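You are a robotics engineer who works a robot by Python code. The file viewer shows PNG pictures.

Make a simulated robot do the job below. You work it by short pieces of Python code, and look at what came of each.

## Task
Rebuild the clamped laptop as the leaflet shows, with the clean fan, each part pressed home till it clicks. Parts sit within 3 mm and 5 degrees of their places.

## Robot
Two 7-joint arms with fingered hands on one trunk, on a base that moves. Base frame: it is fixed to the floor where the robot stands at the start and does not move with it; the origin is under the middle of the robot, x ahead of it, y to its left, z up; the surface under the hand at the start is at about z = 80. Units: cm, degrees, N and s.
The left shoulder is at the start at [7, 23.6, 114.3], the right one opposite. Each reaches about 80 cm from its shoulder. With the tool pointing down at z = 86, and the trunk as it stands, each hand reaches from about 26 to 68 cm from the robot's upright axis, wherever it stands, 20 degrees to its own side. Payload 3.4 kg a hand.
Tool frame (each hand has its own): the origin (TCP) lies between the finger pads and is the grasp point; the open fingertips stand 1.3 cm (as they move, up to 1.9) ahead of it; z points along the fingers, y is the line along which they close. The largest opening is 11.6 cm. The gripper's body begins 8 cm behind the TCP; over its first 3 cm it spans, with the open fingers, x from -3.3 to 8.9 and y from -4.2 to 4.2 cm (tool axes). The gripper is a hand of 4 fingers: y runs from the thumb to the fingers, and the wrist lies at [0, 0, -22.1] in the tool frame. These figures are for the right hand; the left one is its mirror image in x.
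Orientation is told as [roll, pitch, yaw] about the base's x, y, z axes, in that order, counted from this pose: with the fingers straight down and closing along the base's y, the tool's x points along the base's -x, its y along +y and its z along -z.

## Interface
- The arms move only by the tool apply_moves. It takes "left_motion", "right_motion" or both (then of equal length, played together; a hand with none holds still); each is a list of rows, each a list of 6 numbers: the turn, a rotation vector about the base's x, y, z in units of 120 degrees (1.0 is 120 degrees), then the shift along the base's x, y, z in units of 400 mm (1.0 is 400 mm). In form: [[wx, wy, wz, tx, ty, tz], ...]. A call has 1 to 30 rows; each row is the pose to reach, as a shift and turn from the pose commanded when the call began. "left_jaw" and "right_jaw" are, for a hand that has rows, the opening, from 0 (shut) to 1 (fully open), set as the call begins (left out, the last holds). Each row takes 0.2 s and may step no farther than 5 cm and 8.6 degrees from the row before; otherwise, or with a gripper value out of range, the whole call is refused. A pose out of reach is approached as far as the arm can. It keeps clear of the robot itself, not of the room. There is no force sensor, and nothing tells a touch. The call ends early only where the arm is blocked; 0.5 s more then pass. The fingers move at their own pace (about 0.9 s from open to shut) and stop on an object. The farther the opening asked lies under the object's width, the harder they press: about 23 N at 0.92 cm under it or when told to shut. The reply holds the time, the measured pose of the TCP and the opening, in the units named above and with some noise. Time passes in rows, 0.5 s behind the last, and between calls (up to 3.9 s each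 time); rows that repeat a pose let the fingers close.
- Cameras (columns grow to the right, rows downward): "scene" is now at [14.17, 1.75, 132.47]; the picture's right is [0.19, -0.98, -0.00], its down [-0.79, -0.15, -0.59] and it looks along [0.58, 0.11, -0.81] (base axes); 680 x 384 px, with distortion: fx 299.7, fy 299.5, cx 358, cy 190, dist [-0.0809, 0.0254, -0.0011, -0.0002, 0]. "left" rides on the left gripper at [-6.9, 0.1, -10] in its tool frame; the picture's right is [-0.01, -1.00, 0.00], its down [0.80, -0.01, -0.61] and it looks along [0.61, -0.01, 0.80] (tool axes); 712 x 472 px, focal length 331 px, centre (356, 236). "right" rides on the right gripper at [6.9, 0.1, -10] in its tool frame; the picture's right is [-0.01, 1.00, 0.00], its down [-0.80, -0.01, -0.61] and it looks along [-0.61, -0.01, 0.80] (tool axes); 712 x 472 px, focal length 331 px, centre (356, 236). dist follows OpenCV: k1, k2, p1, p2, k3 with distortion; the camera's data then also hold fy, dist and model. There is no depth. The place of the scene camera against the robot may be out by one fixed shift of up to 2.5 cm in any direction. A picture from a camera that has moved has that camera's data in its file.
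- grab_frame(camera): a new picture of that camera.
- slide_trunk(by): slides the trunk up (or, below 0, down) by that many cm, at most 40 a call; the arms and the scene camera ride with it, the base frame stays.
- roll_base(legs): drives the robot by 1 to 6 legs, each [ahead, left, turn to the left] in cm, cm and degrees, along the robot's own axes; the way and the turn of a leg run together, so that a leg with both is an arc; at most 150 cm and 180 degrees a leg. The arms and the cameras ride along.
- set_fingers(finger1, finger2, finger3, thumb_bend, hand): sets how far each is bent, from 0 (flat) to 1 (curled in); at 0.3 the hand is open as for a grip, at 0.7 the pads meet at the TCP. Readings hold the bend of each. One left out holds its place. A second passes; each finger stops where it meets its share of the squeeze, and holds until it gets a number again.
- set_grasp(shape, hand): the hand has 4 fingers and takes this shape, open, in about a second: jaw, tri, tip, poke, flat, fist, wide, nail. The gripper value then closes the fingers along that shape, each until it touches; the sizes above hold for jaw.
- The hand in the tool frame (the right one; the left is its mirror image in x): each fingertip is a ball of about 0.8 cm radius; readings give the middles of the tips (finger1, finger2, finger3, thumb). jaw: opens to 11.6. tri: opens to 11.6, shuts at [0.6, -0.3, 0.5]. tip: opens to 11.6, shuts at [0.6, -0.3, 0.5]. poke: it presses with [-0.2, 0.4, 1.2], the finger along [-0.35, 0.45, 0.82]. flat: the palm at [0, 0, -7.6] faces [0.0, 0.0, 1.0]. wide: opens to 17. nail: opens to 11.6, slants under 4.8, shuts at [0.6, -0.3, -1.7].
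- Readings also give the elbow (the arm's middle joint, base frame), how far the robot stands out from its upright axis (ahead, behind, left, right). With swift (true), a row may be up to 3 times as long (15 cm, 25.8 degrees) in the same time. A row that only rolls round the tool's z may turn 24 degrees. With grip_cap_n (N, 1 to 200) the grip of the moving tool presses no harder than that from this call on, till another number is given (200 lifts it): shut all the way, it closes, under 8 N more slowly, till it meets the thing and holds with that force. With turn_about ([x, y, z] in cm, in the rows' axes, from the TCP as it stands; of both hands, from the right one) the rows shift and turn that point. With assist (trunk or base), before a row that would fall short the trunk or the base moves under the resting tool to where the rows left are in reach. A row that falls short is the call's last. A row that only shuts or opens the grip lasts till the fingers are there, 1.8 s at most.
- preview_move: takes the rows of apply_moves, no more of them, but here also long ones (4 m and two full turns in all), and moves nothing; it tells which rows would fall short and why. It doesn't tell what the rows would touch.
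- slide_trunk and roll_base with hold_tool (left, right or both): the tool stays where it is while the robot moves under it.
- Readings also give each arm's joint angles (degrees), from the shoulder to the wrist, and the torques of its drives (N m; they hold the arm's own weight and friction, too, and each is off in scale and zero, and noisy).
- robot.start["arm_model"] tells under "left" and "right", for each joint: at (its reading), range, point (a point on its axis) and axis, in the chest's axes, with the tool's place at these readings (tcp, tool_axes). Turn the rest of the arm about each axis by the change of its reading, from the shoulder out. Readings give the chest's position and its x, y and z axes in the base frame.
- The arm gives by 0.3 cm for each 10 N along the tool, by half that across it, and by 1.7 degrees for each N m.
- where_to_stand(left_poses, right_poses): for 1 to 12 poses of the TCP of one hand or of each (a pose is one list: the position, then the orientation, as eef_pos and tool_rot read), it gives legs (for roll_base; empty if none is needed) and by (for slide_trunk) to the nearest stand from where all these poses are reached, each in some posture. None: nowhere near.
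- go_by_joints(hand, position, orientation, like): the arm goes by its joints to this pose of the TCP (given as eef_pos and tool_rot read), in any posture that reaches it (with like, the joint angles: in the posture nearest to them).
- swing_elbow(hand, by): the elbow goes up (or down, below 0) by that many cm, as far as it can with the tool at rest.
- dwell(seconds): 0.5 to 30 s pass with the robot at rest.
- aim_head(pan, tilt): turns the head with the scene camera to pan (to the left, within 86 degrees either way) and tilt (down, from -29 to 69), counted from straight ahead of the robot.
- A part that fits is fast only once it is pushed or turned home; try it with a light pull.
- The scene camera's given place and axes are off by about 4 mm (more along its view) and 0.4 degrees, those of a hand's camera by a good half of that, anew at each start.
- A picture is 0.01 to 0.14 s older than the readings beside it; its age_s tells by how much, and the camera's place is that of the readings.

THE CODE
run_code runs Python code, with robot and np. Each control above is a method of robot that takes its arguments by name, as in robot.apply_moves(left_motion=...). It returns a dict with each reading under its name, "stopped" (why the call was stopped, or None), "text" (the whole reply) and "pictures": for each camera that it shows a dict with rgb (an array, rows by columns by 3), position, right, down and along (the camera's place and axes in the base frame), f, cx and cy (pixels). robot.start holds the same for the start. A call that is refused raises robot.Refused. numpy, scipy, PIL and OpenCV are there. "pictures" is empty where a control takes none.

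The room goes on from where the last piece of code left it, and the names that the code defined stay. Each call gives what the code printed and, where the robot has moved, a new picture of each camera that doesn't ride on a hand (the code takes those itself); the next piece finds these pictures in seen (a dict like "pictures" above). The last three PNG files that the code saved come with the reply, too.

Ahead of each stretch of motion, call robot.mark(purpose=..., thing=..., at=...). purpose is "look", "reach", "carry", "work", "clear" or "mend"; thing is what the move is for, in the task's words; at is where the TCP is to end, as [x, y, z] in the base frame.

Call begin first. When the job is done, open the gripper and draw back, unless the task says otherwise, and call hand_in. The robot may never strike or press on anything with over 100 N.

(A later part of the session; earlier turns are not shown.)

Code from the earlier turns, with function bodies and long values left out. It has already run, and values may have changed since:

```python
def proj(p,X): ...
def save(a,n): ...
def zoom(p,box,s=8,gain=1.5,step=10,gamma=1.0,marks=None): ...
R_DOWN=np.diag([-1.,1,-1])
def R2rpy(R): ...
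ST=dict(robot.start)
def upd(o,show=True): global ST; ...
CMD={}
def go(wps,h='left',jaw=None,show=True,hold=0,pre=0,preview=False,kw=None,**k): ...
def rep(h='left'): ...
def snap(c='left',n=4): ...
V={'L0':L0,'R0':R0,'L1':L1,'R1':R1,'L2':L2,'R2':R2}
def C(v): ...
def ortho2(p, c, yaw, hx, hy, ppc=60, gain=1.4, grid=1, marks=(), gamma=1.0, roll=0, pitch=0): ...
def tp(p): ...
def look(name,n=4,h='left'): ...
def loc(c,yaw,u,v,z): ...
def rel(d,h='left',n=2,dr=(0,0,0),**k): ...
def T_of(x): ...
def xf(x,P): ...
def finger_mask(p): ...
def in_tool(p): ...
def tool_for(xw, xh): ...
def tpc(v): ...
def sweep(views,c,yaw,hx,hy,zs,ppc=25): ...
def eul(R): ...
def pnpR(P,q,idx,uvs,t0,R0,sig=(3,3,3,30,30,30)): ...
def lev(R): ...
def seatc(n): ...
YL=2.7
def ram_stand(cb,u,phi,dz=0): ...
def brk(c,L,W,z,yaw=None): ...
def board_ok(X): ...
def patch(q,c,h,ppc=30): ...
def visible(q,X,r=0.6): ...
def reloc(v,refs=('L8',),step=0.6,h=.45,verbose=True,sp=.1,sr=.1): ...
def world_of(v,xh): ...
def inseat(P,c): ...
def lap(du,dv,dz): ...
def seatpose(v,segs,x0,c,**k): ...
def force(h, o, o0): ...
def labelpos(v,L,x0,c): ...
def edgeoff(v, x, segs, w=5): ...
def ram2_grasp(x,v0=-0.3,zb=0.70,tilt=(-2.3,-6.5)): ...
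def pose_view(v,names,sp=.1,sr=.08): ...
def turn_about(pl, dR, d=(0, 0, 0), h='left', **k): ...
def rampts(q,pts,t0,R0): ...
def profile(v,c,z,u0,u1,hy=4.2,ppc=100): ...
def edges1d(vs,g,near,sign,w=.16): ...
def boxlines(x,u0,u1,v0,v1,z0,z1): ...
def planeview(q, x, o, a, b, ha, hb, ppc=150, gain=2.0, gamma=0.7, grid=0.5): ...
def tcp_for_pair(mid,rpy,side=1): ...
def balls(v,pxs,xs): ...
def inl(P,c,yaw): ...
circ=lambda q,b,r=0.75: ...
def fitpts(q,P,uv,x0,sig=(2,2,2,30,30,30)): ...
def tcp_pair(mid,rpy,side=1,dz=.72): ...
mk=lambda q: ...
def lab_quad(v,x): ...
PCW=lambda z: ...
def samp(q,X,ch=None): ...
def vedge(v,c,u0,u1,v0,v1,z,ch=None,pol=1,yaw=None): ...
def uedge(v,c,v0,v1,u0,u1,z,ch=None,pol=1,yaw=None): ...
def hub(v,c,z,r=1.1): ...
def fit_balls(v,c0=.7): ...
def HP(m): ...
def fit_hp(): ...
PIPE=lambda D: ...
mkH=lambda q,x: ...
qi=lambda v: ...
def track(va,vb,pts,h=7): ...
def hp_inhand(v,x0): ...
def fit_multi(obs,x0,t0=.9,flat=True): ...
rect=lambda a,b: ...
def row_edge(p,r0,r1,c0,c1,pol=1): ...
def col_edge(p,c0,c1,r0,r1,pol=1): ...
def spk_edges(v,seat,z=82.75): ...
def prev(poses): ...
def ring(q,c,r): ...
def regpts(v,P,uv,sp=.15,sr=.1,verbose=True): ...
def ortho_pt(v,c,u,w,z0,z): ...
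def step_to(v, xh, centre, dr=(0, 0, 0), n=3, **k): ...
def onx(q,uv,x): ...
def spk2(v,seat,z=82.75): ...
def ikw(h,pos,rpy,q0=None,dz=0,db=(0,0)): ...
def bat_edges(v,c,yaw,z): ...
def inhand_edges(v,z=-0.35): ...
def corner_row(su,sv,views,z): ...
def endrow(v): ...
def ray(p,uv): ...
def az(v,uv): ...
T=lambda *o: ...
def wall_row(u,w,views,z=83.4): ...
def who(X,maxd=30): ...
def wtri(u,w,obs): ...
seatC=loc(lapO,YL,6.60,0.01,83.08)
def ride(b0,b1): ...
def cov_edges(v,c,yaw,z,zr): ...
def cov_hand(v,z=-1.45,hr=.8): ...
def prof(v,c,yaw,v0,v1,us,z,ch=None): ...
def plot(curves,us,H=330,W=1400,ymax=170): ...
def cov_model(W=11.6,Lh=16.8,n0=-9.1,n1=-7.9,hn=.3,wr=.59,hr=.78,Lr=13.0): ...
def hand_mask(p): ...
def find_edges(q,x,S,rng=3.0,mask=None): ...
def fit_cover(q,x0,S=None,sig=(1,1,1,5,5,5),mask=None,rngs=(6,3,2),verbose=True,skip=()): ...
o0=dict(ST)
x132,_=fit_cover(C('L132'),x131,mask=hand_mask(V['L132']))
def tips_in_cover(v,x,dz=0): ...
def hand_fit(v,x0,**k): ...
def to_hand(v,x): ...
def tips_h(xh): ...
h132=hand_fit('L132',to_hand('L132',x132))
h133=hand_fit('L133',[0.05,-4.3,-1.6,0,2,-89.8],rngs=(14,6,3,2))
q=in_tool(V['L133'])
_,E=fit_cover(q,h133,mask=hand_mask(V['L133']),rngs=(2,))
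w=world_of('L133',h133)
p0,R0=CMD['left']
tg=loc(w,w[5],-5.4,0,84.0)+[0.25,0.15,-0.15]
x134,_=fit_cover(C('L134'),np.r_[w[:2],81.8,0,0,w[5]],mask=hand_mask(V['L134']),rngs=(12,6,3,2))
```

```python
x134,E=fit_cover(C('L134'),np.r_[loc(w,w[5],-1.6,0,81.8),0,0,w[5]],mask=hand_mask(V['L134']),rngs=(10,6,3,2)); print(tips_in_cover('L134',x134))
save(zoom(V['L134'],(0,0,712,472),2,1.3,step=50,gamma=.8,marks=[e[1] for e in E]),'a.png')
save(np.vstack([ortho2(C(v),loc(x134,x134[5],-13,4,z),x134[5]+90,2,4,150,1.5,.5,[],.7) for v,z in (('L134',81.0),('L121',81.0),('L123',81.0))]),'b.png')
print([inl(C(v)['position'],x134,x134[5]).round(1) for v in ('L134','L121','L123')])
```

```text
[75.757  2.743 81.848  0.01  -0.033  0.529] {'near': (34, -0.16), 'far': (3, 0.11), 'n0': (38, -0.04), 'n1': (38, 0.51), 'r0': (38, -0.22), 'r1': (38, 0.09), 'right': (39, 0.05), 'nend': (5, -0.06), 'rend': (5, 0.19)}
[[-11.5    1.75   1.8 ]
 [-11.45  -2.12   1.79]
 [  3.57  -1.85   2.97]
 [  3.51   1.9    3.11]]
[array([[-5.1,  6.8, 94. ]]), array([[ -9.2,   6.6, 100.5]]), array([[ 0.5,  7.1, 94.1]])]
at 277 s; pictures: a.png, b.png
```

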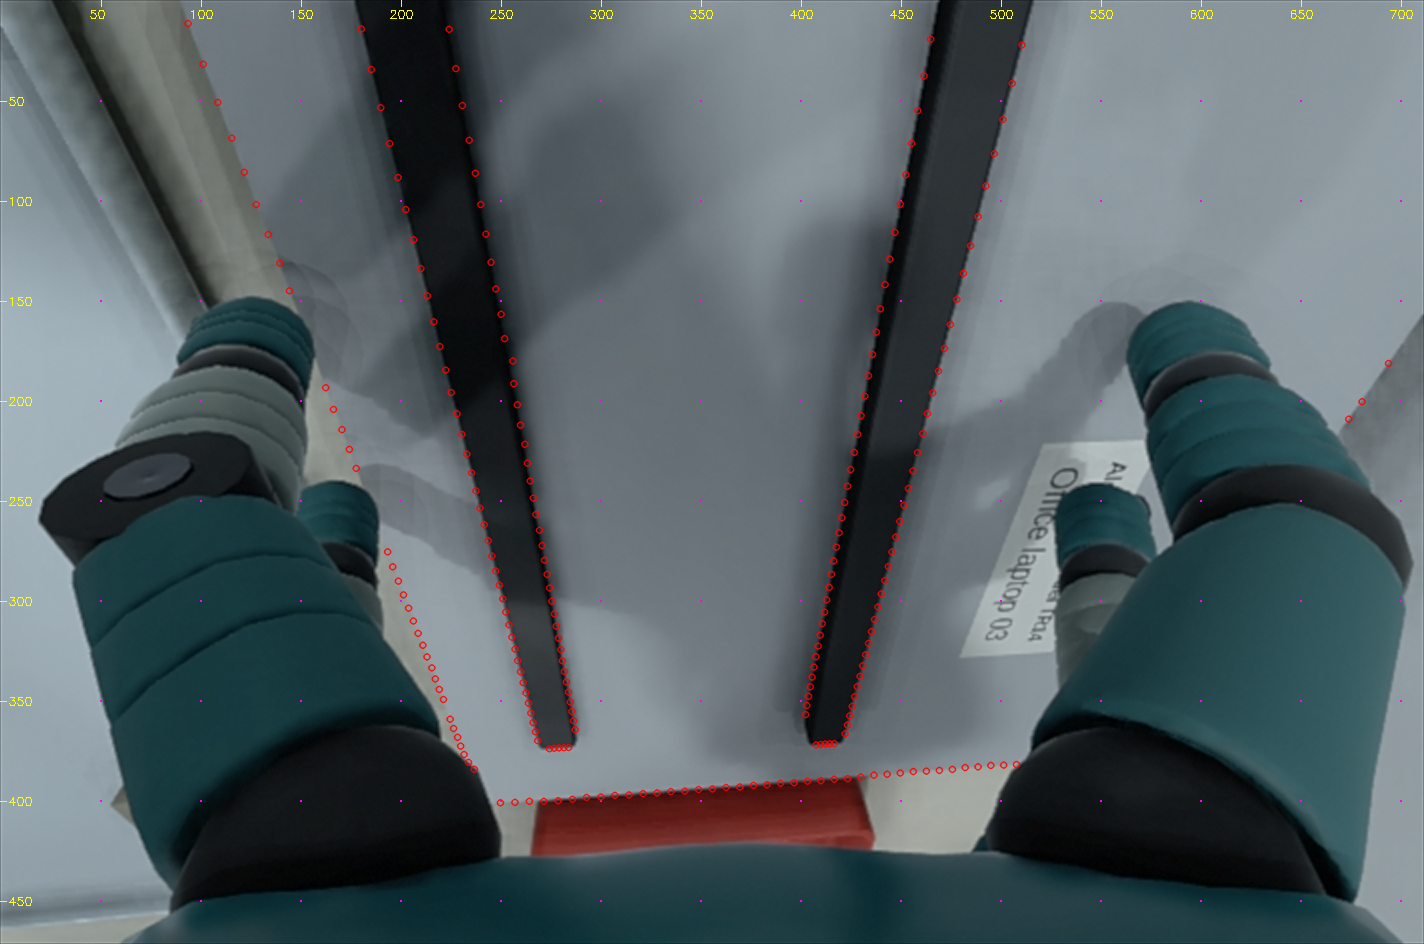

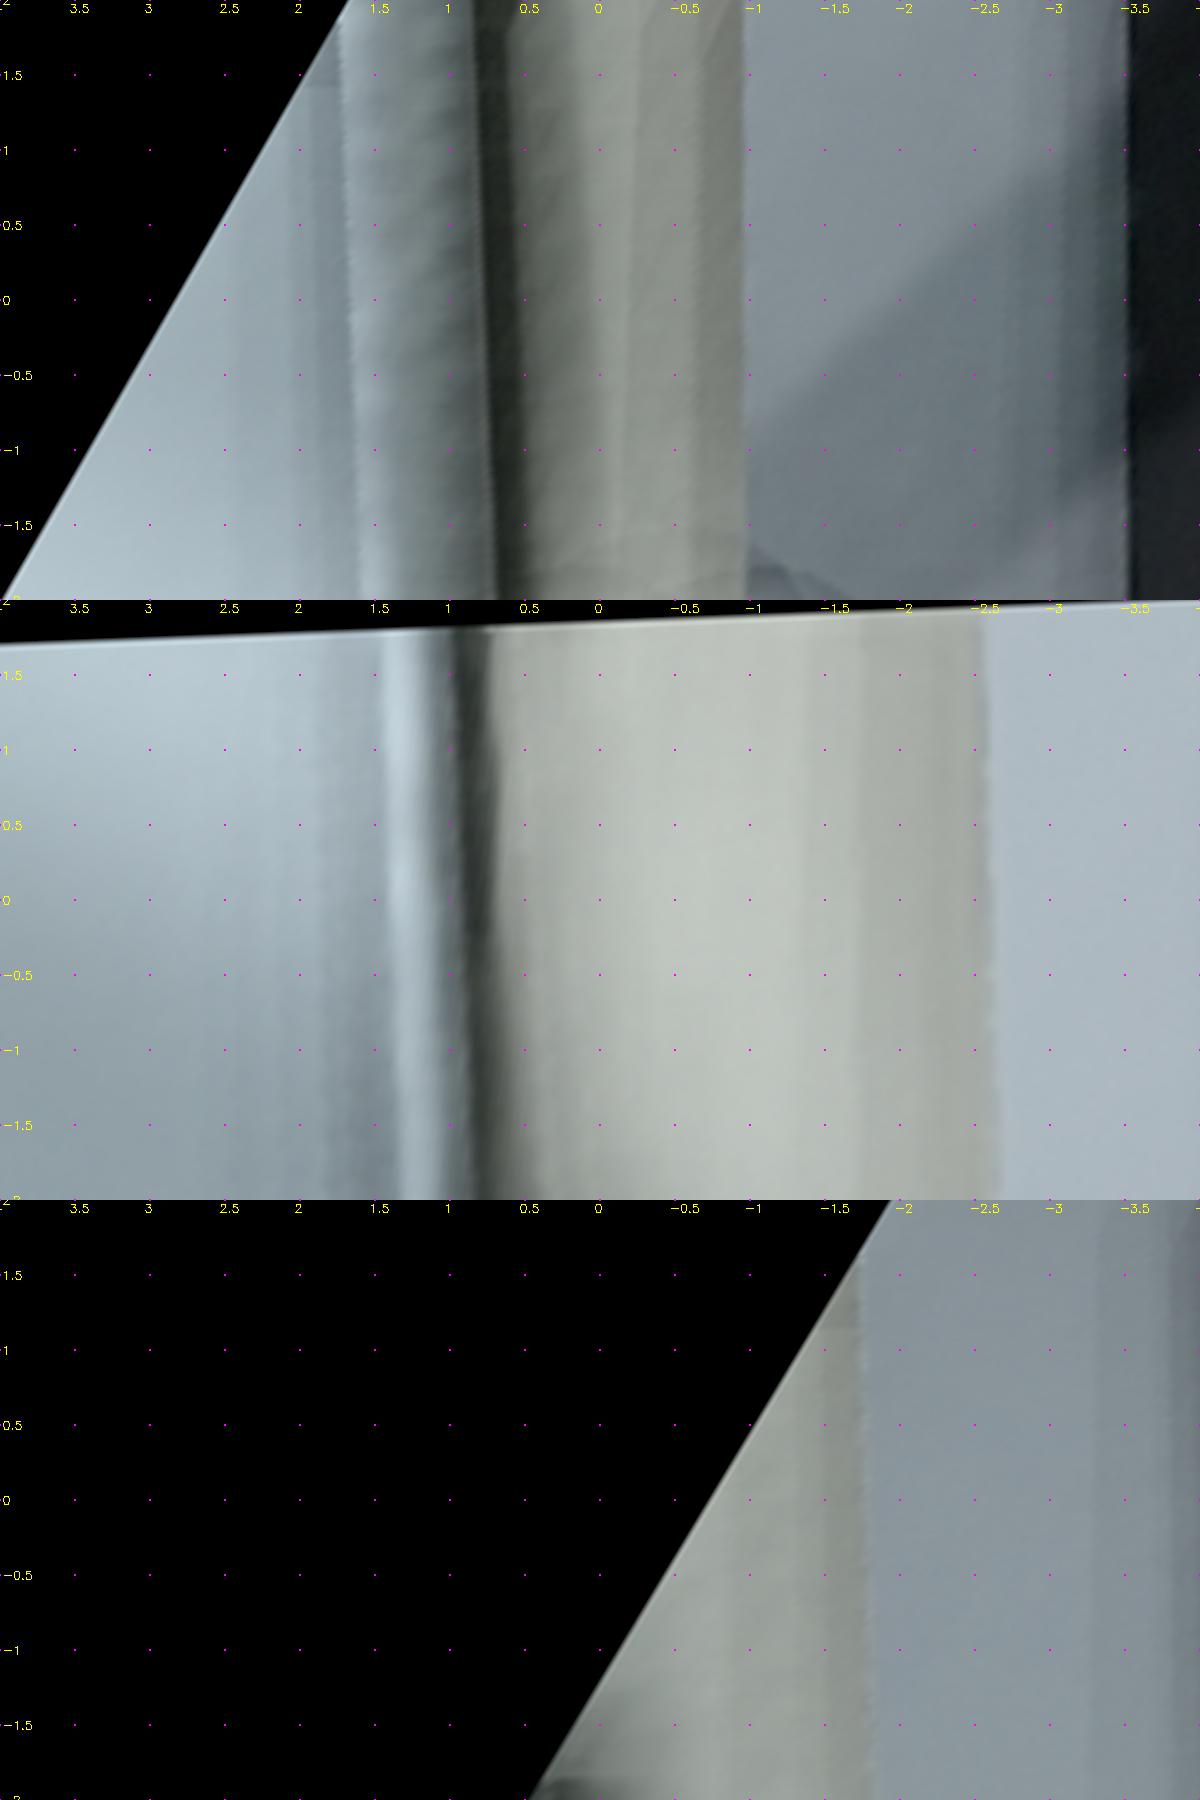

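```python
def goto_cover(v,x,u,w_,dz,roll,**k):
    t,R=tpc(v); r=R2rpy(R)
    return rel(loc(x,x[5],u,w_,x[2]+dz)-t,dr=(roll-r[0],-r[1],x[5]+90-r[2]),**k)
goto_cover('L134',x134,-5.5,0,1.6,-5.0,n=3,jaw=0.74)
look('L135'); x135,E=fit_cover(C('L135'),x134,mask=hand_mask(V['L135'])); print(tips_in_cover('L135',x135),inl(tpc('L135')[0],x135,x135[5]).round(2))
o0=dict(ST)
goto_cover('L135',x135,-5.5,0,0.52,-5.0,n=3)
look('L136'); x136,E=fit_cover(C('L136'),x135,mask=hand_mask(V['L136'])); print(tips_in_cover('L136',x136),inl(tpc('L136')[0],x136,x136[5]).round(2),force('left',ST,o0))
save(np.hstack([zoom(V['L136'],(100,120,250,310),4,1.8,step=10,gamma=.7),zoom(V['L136'],(470,120,620,310),4,1.8,step=10,gamma=.7)]),'a.png')
```

```text
t 278.3 stop None | pos [70.28, 2.72, 83.37] [-4.7, -0.3, 90.4] err [-0.18 -0.01  0.25] w 12.41 
   q [79.5, 26.5, -105.1, 85.9, -103.3, 67.7, 64.3] tau [10.67, 1.11, 5.5, 2.47, 0.06, -0.26, -0.24] 
   bend [0.25, 0.25, 0.26, 0.31] tips [[-1.84, 7.12, 0.21], [1.97, 7.22, 0.16], [1.9, -7.03, 0.28], [-1.91, -7.01, 0.14]]
L135 cam-derived tcp [70.24  2.69 83.24] [-4.72 -0.22 90.31] cmd [70.46  2.73 83.12] [-4.88 -0.15 90.61]
[75.953  2.084 80.913 -1.507  0.057 -0.166] {'far': (5, 0.07), 'n0': (23, 0.03), 'r1': (17, -0.02), 'right': (32, -0.04), 'rend': (2, 1.15)}
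[[-12.81   2.33   1.59]
 [-12.88  -1.48   1.52]
 [  1.33  -1.32   2.59]
 [  1.27   2.48   2.84]] [[-5.71  0.59 83.24]]
t 279.6 stop None | pos [70.38, 1.97, 81.83] [-5.6, 0.1, 89.9] err [-0.28 -0.17  0.52] w 12.66 
   q [77.7, 24.8, -105.7, 83.7, -105.0, 65.6, 64.3] tau [8.64, 1.28, 4.02, 1.98, 0.17, -0.38, -0.24] 
   bend [0.25, 0.25, 0.23, 0.3] tips [[-1.84, 7.12, 0.21], [1.97, 7.22, 0.16], [1.96, -7.34, 0.14], [-1.9, -7.28, 0.07]]
L136 cam-derived tcp [70.39  2.07 81.89] [-5.72  0.12 89.87] cmd [70.66  2.14 81.31] [-5.16  0.07 90.13]
[75.883  2.35  81.846  0.058 -0.083 -0.255] {'near': (32, -0.1), 'far': (1, 0.88), 'n0': (38, -0.07), 'n1': (38, 0.2), 'r0': (38, -0.34), 'r1': (35, 0.2), 'right': (4, -0.41), 'nend': (5, 0.05), 'rend': (5, 0.08)}
[[-12.56   1.52  -0.86]
 [-12.65  -2.29  -0.81]
 [  1.83  -2.24   0.64]
 [  1.76   1.62   0.69]] [[-5.49 -0.3  81.89]] [-0.9  0.3  5.6]
at 280 s; pictures: scene, a.png
```

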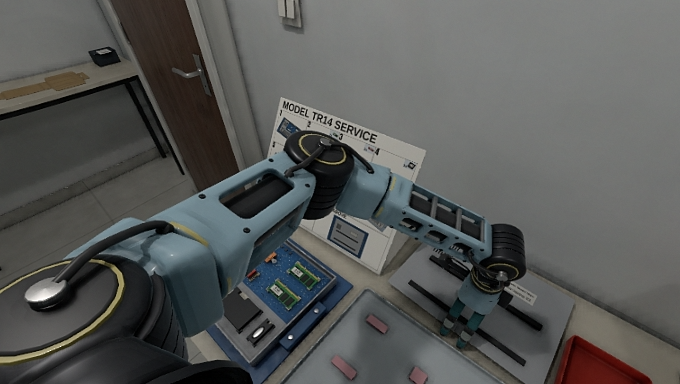

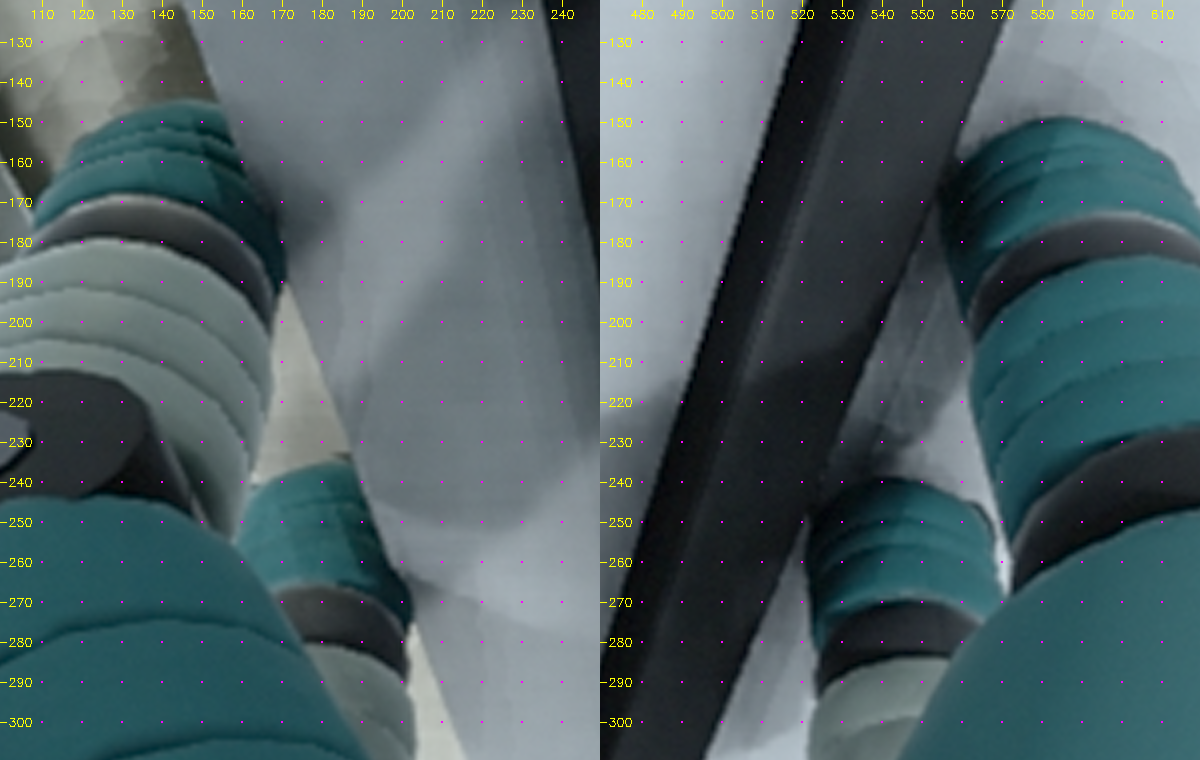

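```python
rel([0,0,0.3],n=1,dr=(0.5,0,0),show=True)
p0,R0=CMD['left']
go([(p0,R2rpy(R0))],n=1,hold=4,ease=False,jaw=0,kw=dict(grip_cap_n=200))
look('L137'); h137=hand_fit('L137',to_hand('L137',x136),rngs=(9,6,3,2)); print(tips_h(h137),force('left',ST,o0),world_of('L137',h137).round(2))
q=in_tool(V['L137']); _,E=fit_cover(q,h137,mask=hand_mask(V['L137']),rngs=(2,),verbose=False)
save(zoom(V['L137'],(0,0,712,472),2,1.3,step=50,gamma=.8,marks=[e[1] for e in E]),'a.png')
```

```text
t 280.5 stop None | pos [70.39, 2.07, 82.11] [-5.3, 0.3, 90.0] err [-0.27 -0.07  0.5 ] w 12.24 
   q [77.8, 24.9, -105.4, 83.5, -104.4, 65.8, 63.9] tau [9.39, 0.6, 4.77, 1.26, 0.12, -0.15, -0.27] 
   bend [0.29, 0.29, 0.27, 0.31] tips [[-1.85, 6.65, 0.27], [1.9, 6.7, 0.23], [1.93, -6.88, 0.24], [-1.91, -6.87, 0.23]]
t 281.9 stop None | pos [70.39, 2.13, 82.05] [-5.1, 0.4, 90.0] err [-0.27 -0.01  0.44] w 11.16 
   q [77.8, 24.9, -105.3, 83.4, -104.0, 66.0, 63.6] tau [8.55, 1.01, 3.96, 1.58, 0.02, -0.31, -0.21] 
   bend [0.3, 0.3, 0.28, 0.32] tips [[-1.93, 6.62, 0.37], [1.96, 6.54, 0.41], [1.92, -6.77, 0.38], [-1.91, -6.74, 0.27]]
L137 cam-derived tcp [70.38  1.94 82.08] [-5.08  0.3  89.97] cmd [70.66  2.14 81.61] [-4.66  0.07 90.13]
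[  0.299  -5.595  -0.855   0.463   5.06  -90.022] {'near': (34, -0.07), 'far': (2, 1.05), 'n0': (38, 0.01), 'n1': (38, 0.25), 'r0': (38, -0.32), 'r1': (27, 0.2), 'right': (12, -0.01), 'nend': (5, -0.06), 'rend': (5, 0.11)}
[[-12.21   1.62  -0.61]
 [-12.13  -2.27  -0.61]
 [  1.13  -2.21   0.59]
 [  1.09   1.62   0.67]] [-1.4  0.3  6.1] [76.03  2.23 81.72  0.16 -0.02 -0.05]
at 282 s; pictures: scene, a.png
```

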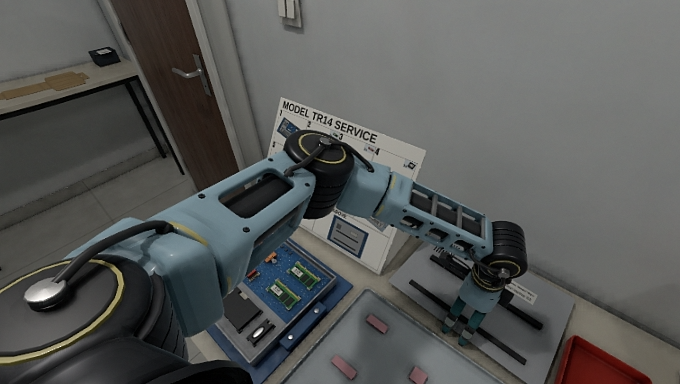

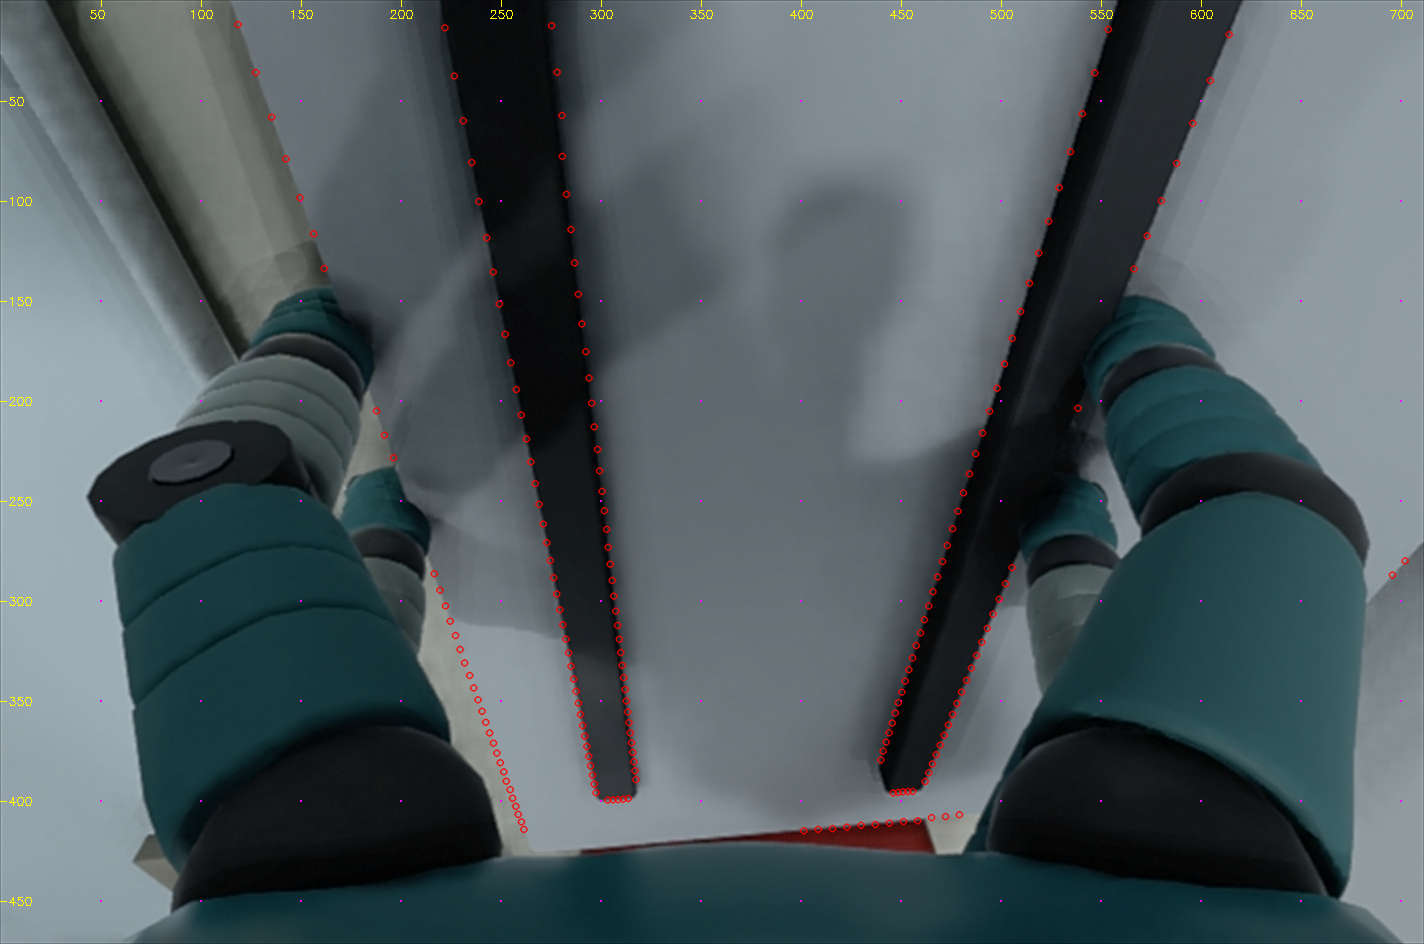

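```python
robot.mark(purpose='carry',thing='cover',at=[float(x) for x in loc(seatC,YL,-5.6,-0.3,84.2)])
p0,R0=CMD['left']
go([(p0+[0,0,1.35],R2rpy(R0)+[-0.7,0,0])],n=4,hold=1)
look('L138'); h138=hand_fit('L138',h137,rngs=(9,6,3,2)); print(tips_h(h138),force('left',ST,o0),world_of('L138',h138).round(2))
save(zoom(V['L138'],(0,0,712,472),2,1.3,step=50,gamma=.8),'a.png')
```

```text
t 283.5 stop None | pos [70.54, 1.88, 83.18] [-5.5, 0.2, 90.0] err [-0.12 -0.26  0.22] w 11.15 
   q [79.7, 25.4, -106.0, 85.2, -103.3, 66.3, 64.6] tau [12.63, 0.07, 6.61, 1.73, -0.06, -0.32, -0.21] 
   bend [0.3, 0.3, 0.28, 0.32] tips [[-1.93, 6.62, 0.37], [1.96, 6.54, 0.41], [1.92, -6.77, 0.38], [-1.91, -6.74, 0.27]]
L138 cam-derived tcp [70.57  1.93 83.17] [-5.41  0.28 89.92] cmd [70.66  2.14 82.96] [-5.36  0.07 90.13]
[  0.319  -5.585  -0.917   0.492   4.992 -90.008] {'near': (34, -0.0), 'n0': (38, -0.04), 'n1': (38, 0.2), 'r0': (38, -0.32), 'r1': (28, 0.24), 'right': (14, -0.15), 'nend': (5, 0.21), 'rend': (5, 0.08)}
[[-12.21   1.61  -0.53]
 [-12.12  -2.29  -0.53]
 [  1.13  -2.23   0.66]
 [  1.09   1.6    0.73]] [-1.2  0.5 -3.2] [76.21  2.24 82.79  0.22 -0.42 -0.09]
at 284 s; pictures: scene, a.png
```

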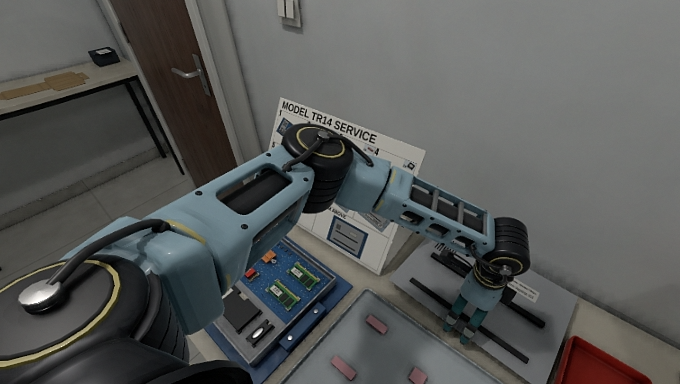

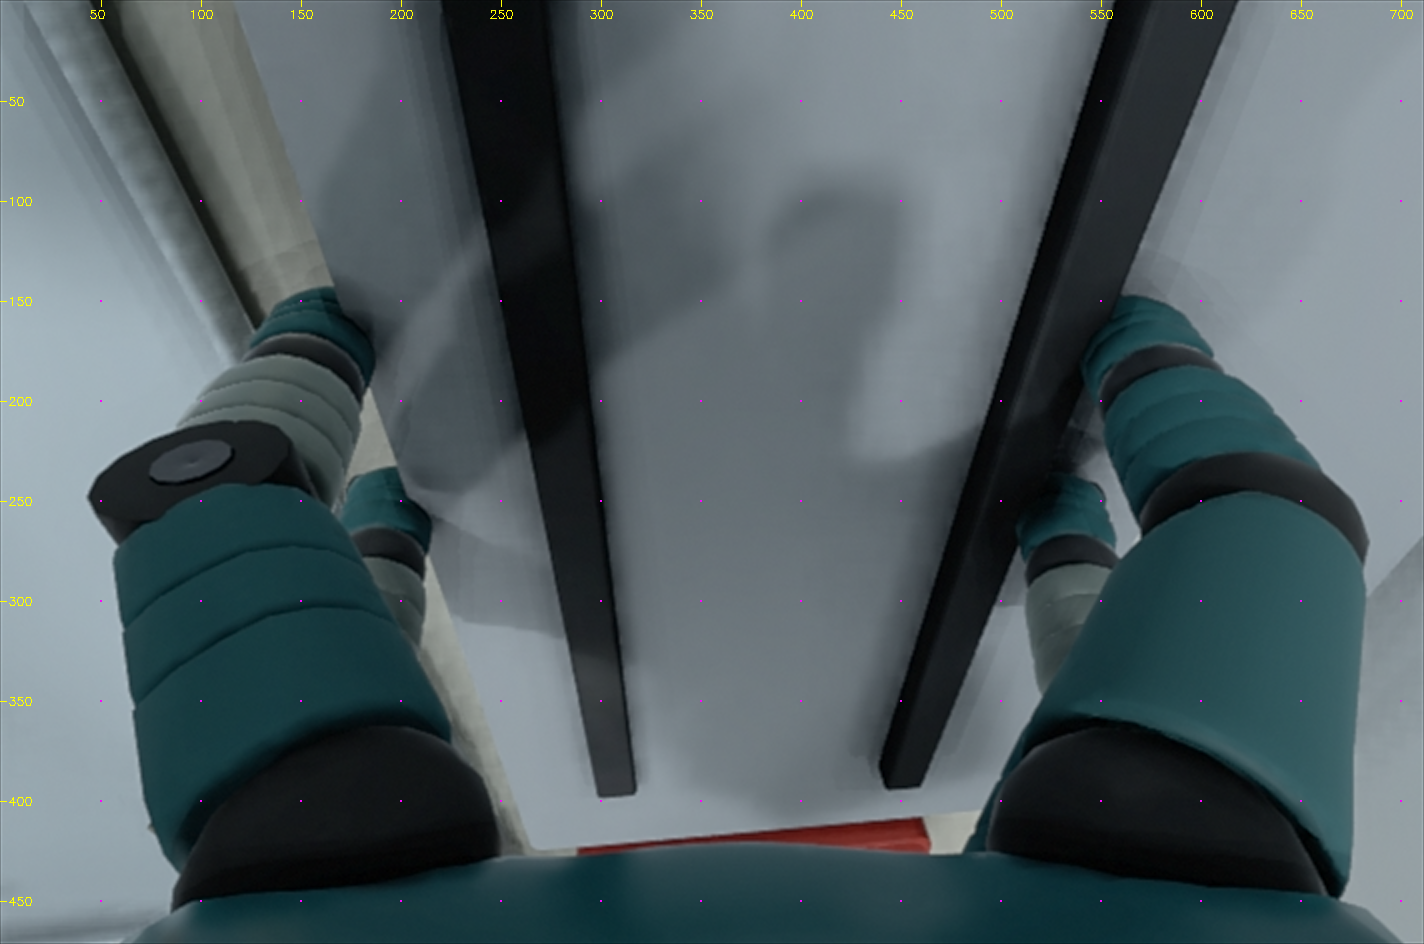

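```python
upd(robot.dwell(seconds=1.5),False); rep('left')
look('L139'); h139=hand_fit('L139',h138); print(tips_h(h139)); print((h139-h138).round(3))
s=snap('scene',6); V['S139']=s; save(zoom(s,(370,180,620,384),5,1.5,step=20,gamma=.8),'a.png')
```

```text
t 285.0 stop None | pos [70.53, 1.88, 83.15] [-5.3, 0.3, 90.1] err [-0.13 -0.26  0.19] w 11.16 
   q [79.8, 25.3, -106.1, 85.1, -103.2, 66.2, 64.6] tau [12.18, 0.47, 6.92, 1.77, -0.06, -0.26, -0.22] 
   bend [0.3, 0.3, 0.28, 0.32] tips [[-1.93, 6.62, 0.37], [1.96, 6.54, 0.41], [1.92, -6.77, 0.38], [-1.91, -6.74, 0.27]]
L139 cam-derived tcp [70.55  1.93 83.15] [-5.38  0.26 89.91] cmd [70.66  2.14 82.96] [-5.36  0.07 90.13]
[  0.323  -5.59   -0.919   0.494   4.99  -90.012] {'near': (34, -0.05), 'n0': (38, -0.06), 'n1': (38, 0.2), 'r0': (38, -0.3), 'r1': (28, 0.25), 'right': (14, -0.15), 'nend': (5, 0.24), 'rend': (5, 0.08)}
[[-12.21   1.6   -0.53]
 [-12.13  -2.29  -0.53]
 [  1.13  -2.24   0.66]
 [  1.09   1.59   0.73]]
[ 0.004 -0.005 -0.002  0.003 -0.002 -0.004]
at 285 s; pictures: scene, a.png
```

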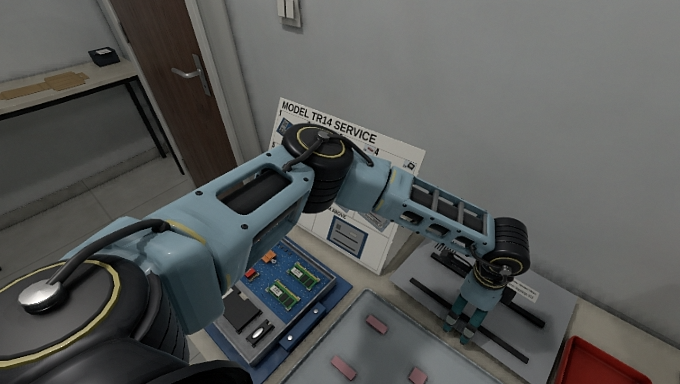

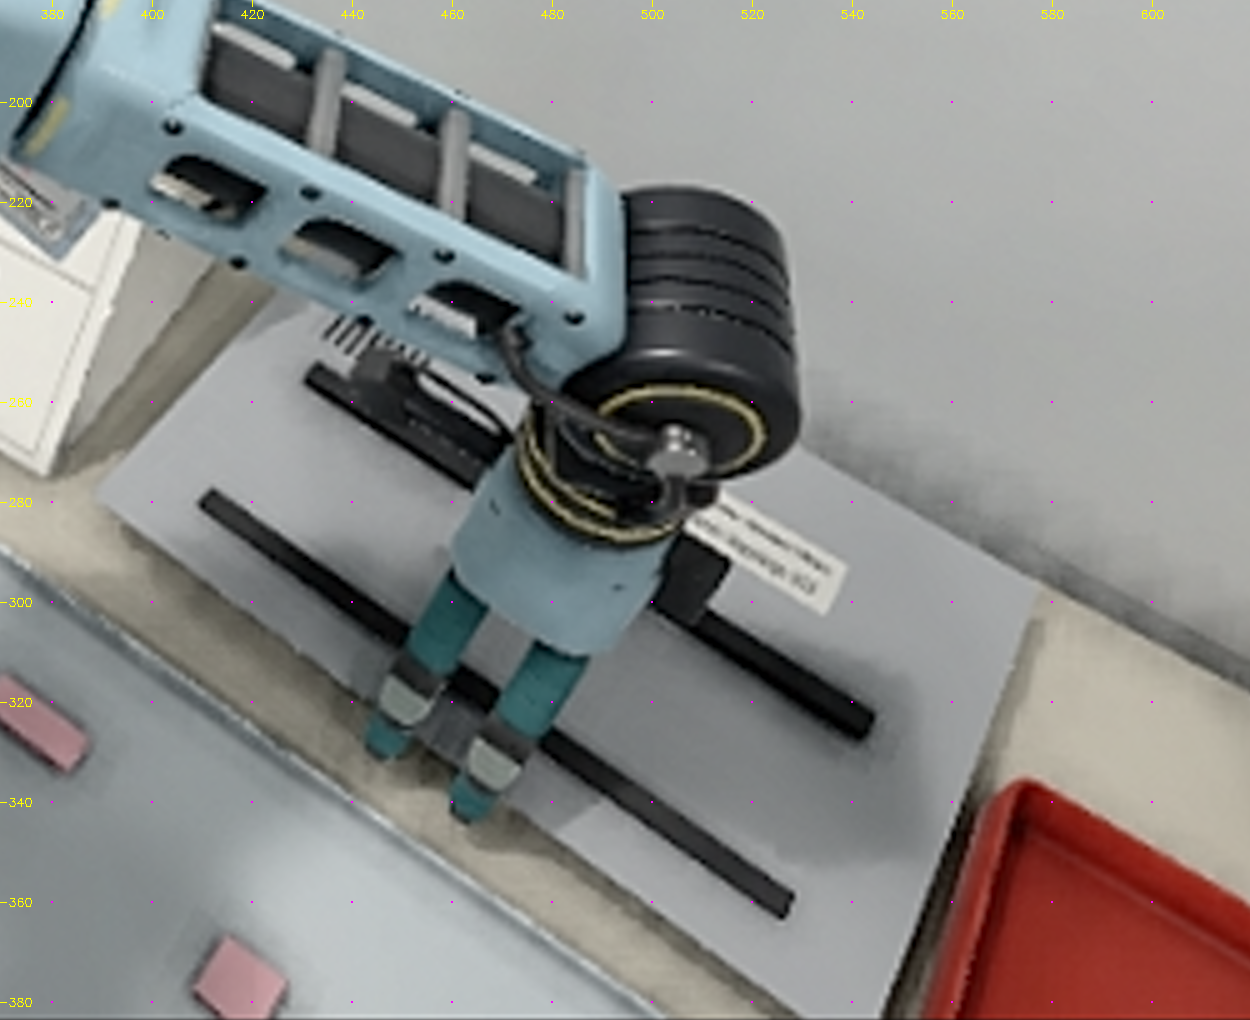

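```python
tt,rr=tool_for([seatC[0],seatC[1],83.3,0,0,YL],h139); print(tt.round(2),rr.round(2))
dR=R2rpy(CMD['left'][1])-R2rpy(tpc('L139')[1]); print(dR.round(2))
rC=rr+dR
go([((69.5,2.1,85.6),rC*[1,1,0]+[0,0,90.5]),((62,2.0,86.6),rC*[1,1,0]+[0,0,91.3]),((52.5,2.0,86.6),rC)],vmax=2.6)
look('L140'); h140=hand_fit('L140',h139); print(tips_h(h140),world_of('L140',h140).round(2))
if abs(h140[2]-h139[2])<0.05:
    b0=np.array(ST['robot x, y, heading']); m0={h:np.array(ST[h+'_eef_pos']) for h in ('left','right')}
    upd(robot.roll_base(legs=[[-10,0,0]]),False)
    b1=np.array(ST['robot x, y, heading']); print(b0,b1,ST['stopped'])
    d=(np.array(ST['left_eef_pos'])-m0['left']+np.array(ST['right_eef_pos'])-m0['right'])/2; d[2]=0
    for h in ('left','right'): CMD[h]=(CMD[h][0]+d,CMD[h][1])
    rep('left'); look('L141'); h141=hand_fit('L141',h140); print(tips_h(h141),world_of('L141',h141).round(2))
    save(zoom(V['L141'],(0,0,712,472),2,1.3,step=50,gamma=.8),'a.png')
```

```text
[39.07 43.23 83.73] [-4.99  0.5  92.71]
[ 0.02 -0.19  0.21]
t 287.4 stop None | pos [52.27, 2.01, 86.77] [-5.0, 0.6, 92.8] err [-0.23  0.01  0.17] w 11.08 
   q [81.6, 37.9, -110.0, 129.3, -117.0, 75.4, 99.5] tau [8.03, 1.04, 6.2, 3.12, 0.02, -0.12, -0.29] 
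   bend [0.3, 0.3, 0.29, 0.32] tips [[-1.93, 6.62, 0.37], [1.96, 6.54, 0.41], [1.92, -6.7, 0.28], [-1.86, -6.74, 0.3]]
L140 cam-derived tcp [52.25  1.92 86.76] [-4.93  0.6  92.73] cmd [52.5  2.  86.6] [-4.97  0.31 92.92]
[  0.347  -5.58   -1.018   0.213   4.878 -89.949] {'near': (3, -0.04), 'far': (3, 0.07), 'n0': (38, -0.16), 'n1': (38, 0.28), 'r0': (32, -0.27), 'r1': (28, 0.2), 'right': (11, -0.64), 'nend': (5, 0.05), 'rend': (5, 0.52)}
[[-12.21   1.59  -0.4 ]
 [-12.13  -2.3   -0.42]
 [  1.05  -2.26   0.84]
 [  1.1    1.52   0.81]] [57.87  2.53 86.22 -0.4  -0.05  2.78]
at 287 s; pictures: scene
```

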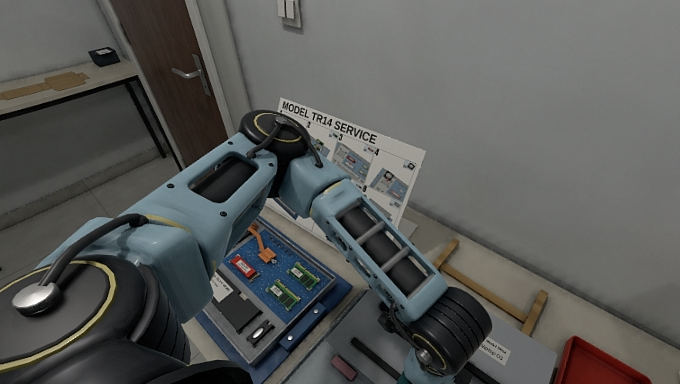

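```python
for v in ('L137','L138','L139','L140'):
    print(v,end=' '); hh=hand_fit(v,h139,skip=('near','far','right'))
    p=V[v]; print('   ',[round(col_edge(p,c0,c1,r,r+4,pol),2) for c0,c1,r,pol in ((215,235,20,-1),(268,286,20,1),(540,560,20,-1),(598,622,20,1),(290,302,380,-1),(310,322,380,1),(436,446,376,-1),(458,472,380,1))],[round(row_edge(p,r0,r1,c,c+6,1),2) for r0,r1,c in ((392,404,304),(388,400,447))])
save(np.hstack([zoom(V[v],(490,120,620,310),5,1.8,step=10,gamma=.7) for v in ('L139','L140')]),'b.png')
save(zoom(V['L140'],(0,0,712,472),2,1.3,step=50,gamma=.8),'a.png')
```

```text
L137 [  0.31   -5.593  -0.846   0.449   5.015 -90.021] {'n0': (38, -0.09), 'n1': (37, 0.18), 'r0': (38, -0.28), 'r1': (27, 0.29), 'nend': (5, -0.05), 'rend': (5, 0.02)}
    [np.float64(223.5), np.float64(276.33), np.float64(551.09), np.float64(611.77), np.float64(294.83), np.float64(316.89), np.float64(440.17), np.float64(465.43)] [np.float64(399.28), np.float64(395.51)]
L138 [  0.314  -5.585  -0.916   0.487   5.058 -90.006] {'n0': (38, -0.1), 'n1': (38, 0.17), 'r0': (38, -0.29), 'r1': (28, 0.28), 'nend': (5, -0.04), 'rend': (5, 0.03)}
    [np.float64(224.06), np.float64(276.4), np.float64(549.72), np.float64(609.77), np.float64(295.22), np.float64(316.99), np.float64(439.6), np.float64(464.43)] [np.float64(398.13), np.float64(394.18)]
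L139 [  0.316  -5.59   -0.917   0.492   5.05  -90.007] {'n0': (38, -0.12), 'n1': (38, 0.18), 'r0': (38, -0.27), 'r1': (28, 0.28), 'nend': (5, -0.01), 'rend': (5, 0.01)}
    [np.float64(224.29), np.float64(276.28), np.float64(549.7), np.float64(609.8), np.float64(295.38), np.float64(317.05), np.float64(439.64), np.float64(464.49)] [np.float64(398.06), np.float64(394.16)]
L140 [  0.312  -5.576  -1.008   0.17    4.614 -89.955] {'n0': (38, -0.17), 'n1': (38, 0.22), 'r0': (32, -0.27), 'r1': (28, 0.26), 'nend': (5, 0.06), 'rend': (5, -0.13)}
    [np.float64(225.97), np.float64(275.05), np.float64(541.21), np.float64(606.39), np.float64(295.79), np.float64(317.28), np.float64(439.46), np.float64(464.19)] [np.float64(396.88), np.float64(393.74)]
at 287 s; pictures: b.png, a.png
```

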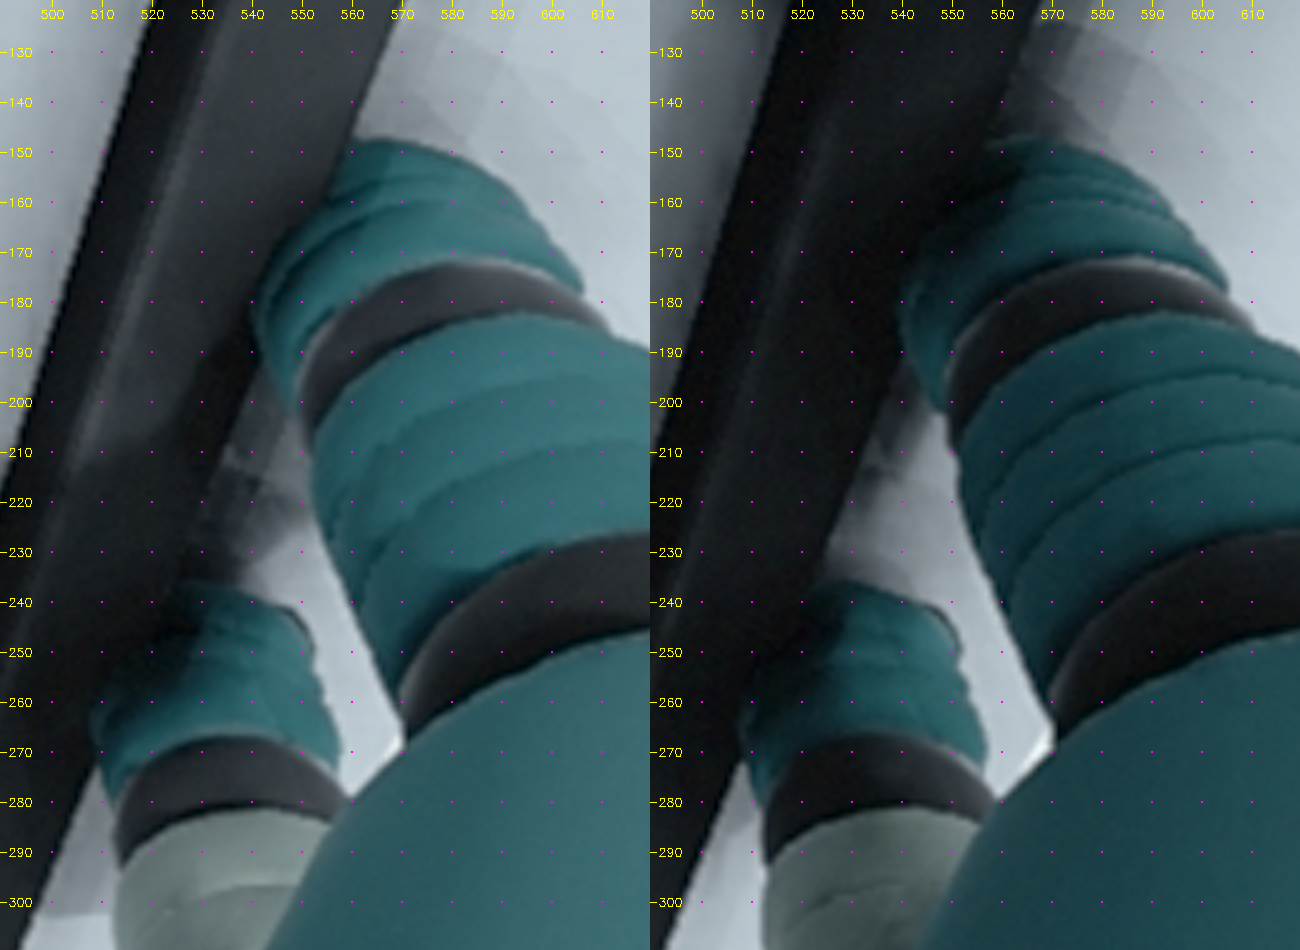

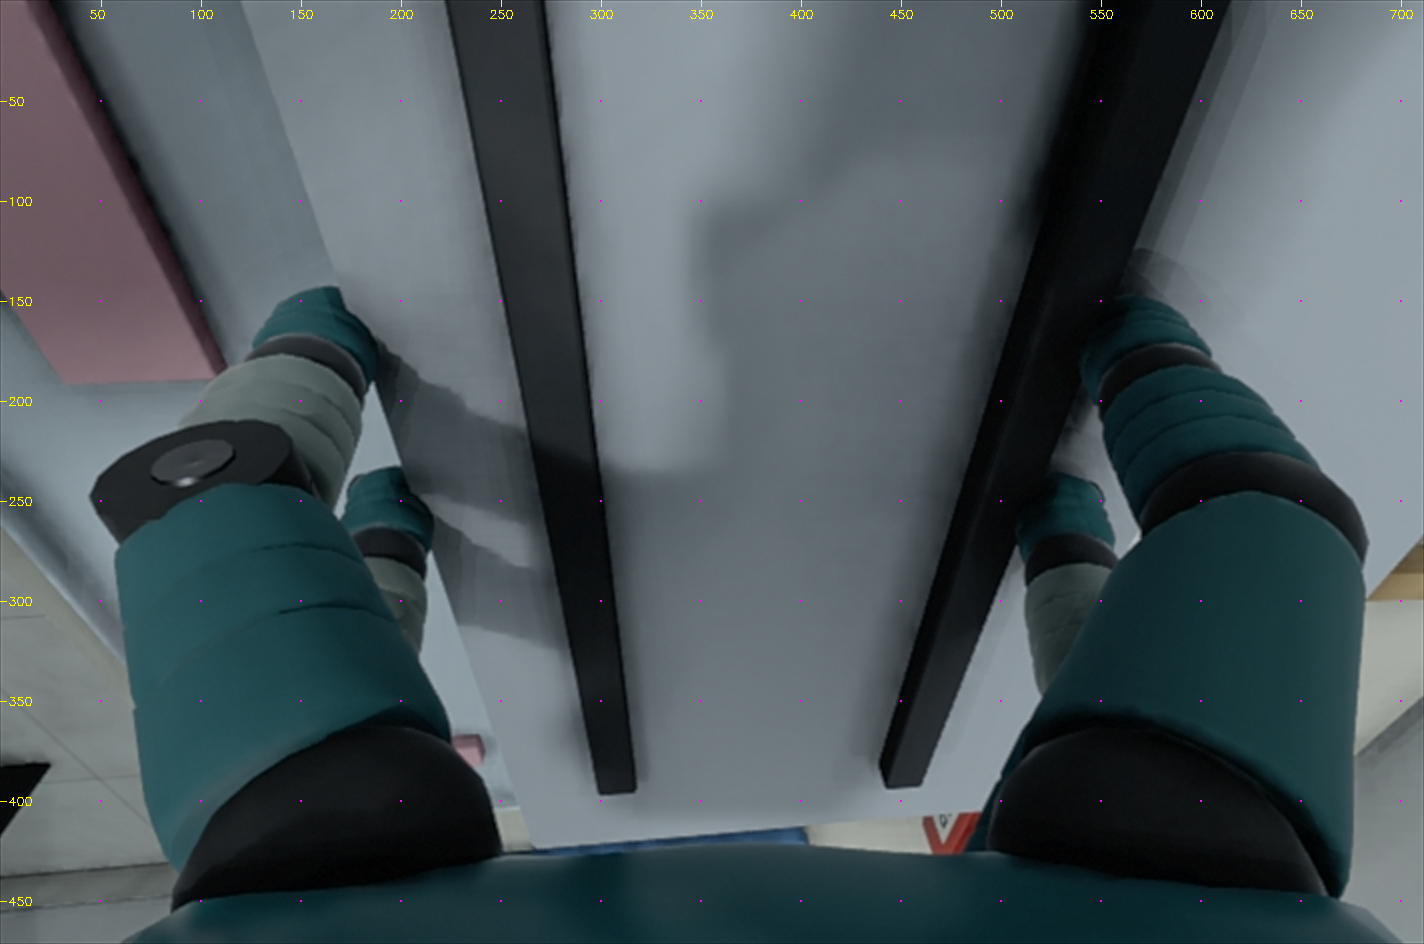

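```python
def line_off(v,x,P,n,ch=None,pol=0,rng=5):
    S=[(np.array(P,float),np.array(n,float),np.cross([0,0,1.],n),pol,ch,'x')]; q=in_tool(V[v]); E=find_edges(q,x,S,rng)
    return [round(float((e[1]-proj(q,xf(x,e[0][None]))[0])@e[2]),2) for e in E]
for v in ('L138','L139','L140'):
    print(v,'near',line_off(v,h139,[[-11.6,w,0] for w in (6,5.5,5,4.5,4,-6,-7,-8,-9,-10,-11,-12,-14)],[1,0,0],None if v=='L140' else 'br',0,4))
    print('   far',line_off(v,h139,[[11.6,w,0] for w in (-3.5,-3.75,-4,-4.25,-4.5)],[1,0,0],'br',0,5),'right',line_off(v,h139,[[u,-16.8,0] for u in (-3,-2,-1,0,1,2,3)],[0,1,0],'br',0,4))
    print('   r1',line_off(v,h139,[[.59,w,.78] for w in (6,5,4,3.5,-5,-7,-9,-11,-12)],[1,0,0],None,1,5))
    print('   n0',line_off(v,h139,[[-9.1,w,.3] for w in (6,5,4,2,0,-2,-5,-7,-9,-11,-12)],[1,0,0],None,-1,4))
save(np.vstack([np.hstack([zoom(V[v],(110,0,300,70),3.7,1.8,step=10,gamma=.7),zoom(V[v],(520,0,710,70),3.7,1.8,step=10,gamma=.7)]) for v in ('L139','L140')]+[np.hstack([zoom(V[v],(230,360,420,430),3.7,1.8,step=10,gamma=.7),zoom(V[v],(520,250,710,320),3.7,1.8,step=10,gamma=.7)]) for v in ('L139','L140')]),'a.png')
```

```text
L138 near [-0.31, -0.36, -0.02, -0.09, -0.08, -0.23, -0.27, -0.0, -0.01, -0.07, 0.06, -0.03, -0.4]
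   far [] right [-0.08, -0.17, -0.11, 0.14, -0.05, 1.0, 0.9]
   r1 [-0.6, -0.56, -0.58, -0.51, -0.41, -0.25, -0.23, -0.3, -0.24]
   n0 [-3.11, -0.4, -0.29, -0.34, -0.08, -0.07, -0.04, -0.0, -0.06, 0.01, 0.05]
L139 near [-0.17, 0.2, -0.15, 0.05, 0.17, 0.06, -0.02, -0.15, 0.06, -0.04, 0.03, -0.3, -0.19]
   far [] right [-0.02, -0.15, 0.3, 0.16, -0.01, 1.05, 0.97]
   r1 [-0.58, -0.49, -0.41, -0.47, -0.33, -0.2, -0.21, -0.2, -0.22]
   n0 [-3.17, -0.27, -0.21, -0.32, -0.01, 0.08, 0.11, 0.04, 0.13, 0.18, 0.07]
L140 near [3.45, 3.35, 3.52, 3.17, 2.98, 1.42, 1.27, 1.3, 1.16, 0.78, 1.2, 0.95, 1.05]
   far [] right [0.01, 1.14, 1.3, 1.1, 0.86, 0.14, -0.15]
   r1 [-4.01, -3.5, -3.21, -2.92, -1.27, -1.01, -0.74, -0.63, -0.42]
   n0 [1.36, 1.35, 1.28, 1.02, 0.79, 0.62, 0.69, 0.77, 0.57, 0.66, 0.55]
at 287 s; pictures: a.png
```

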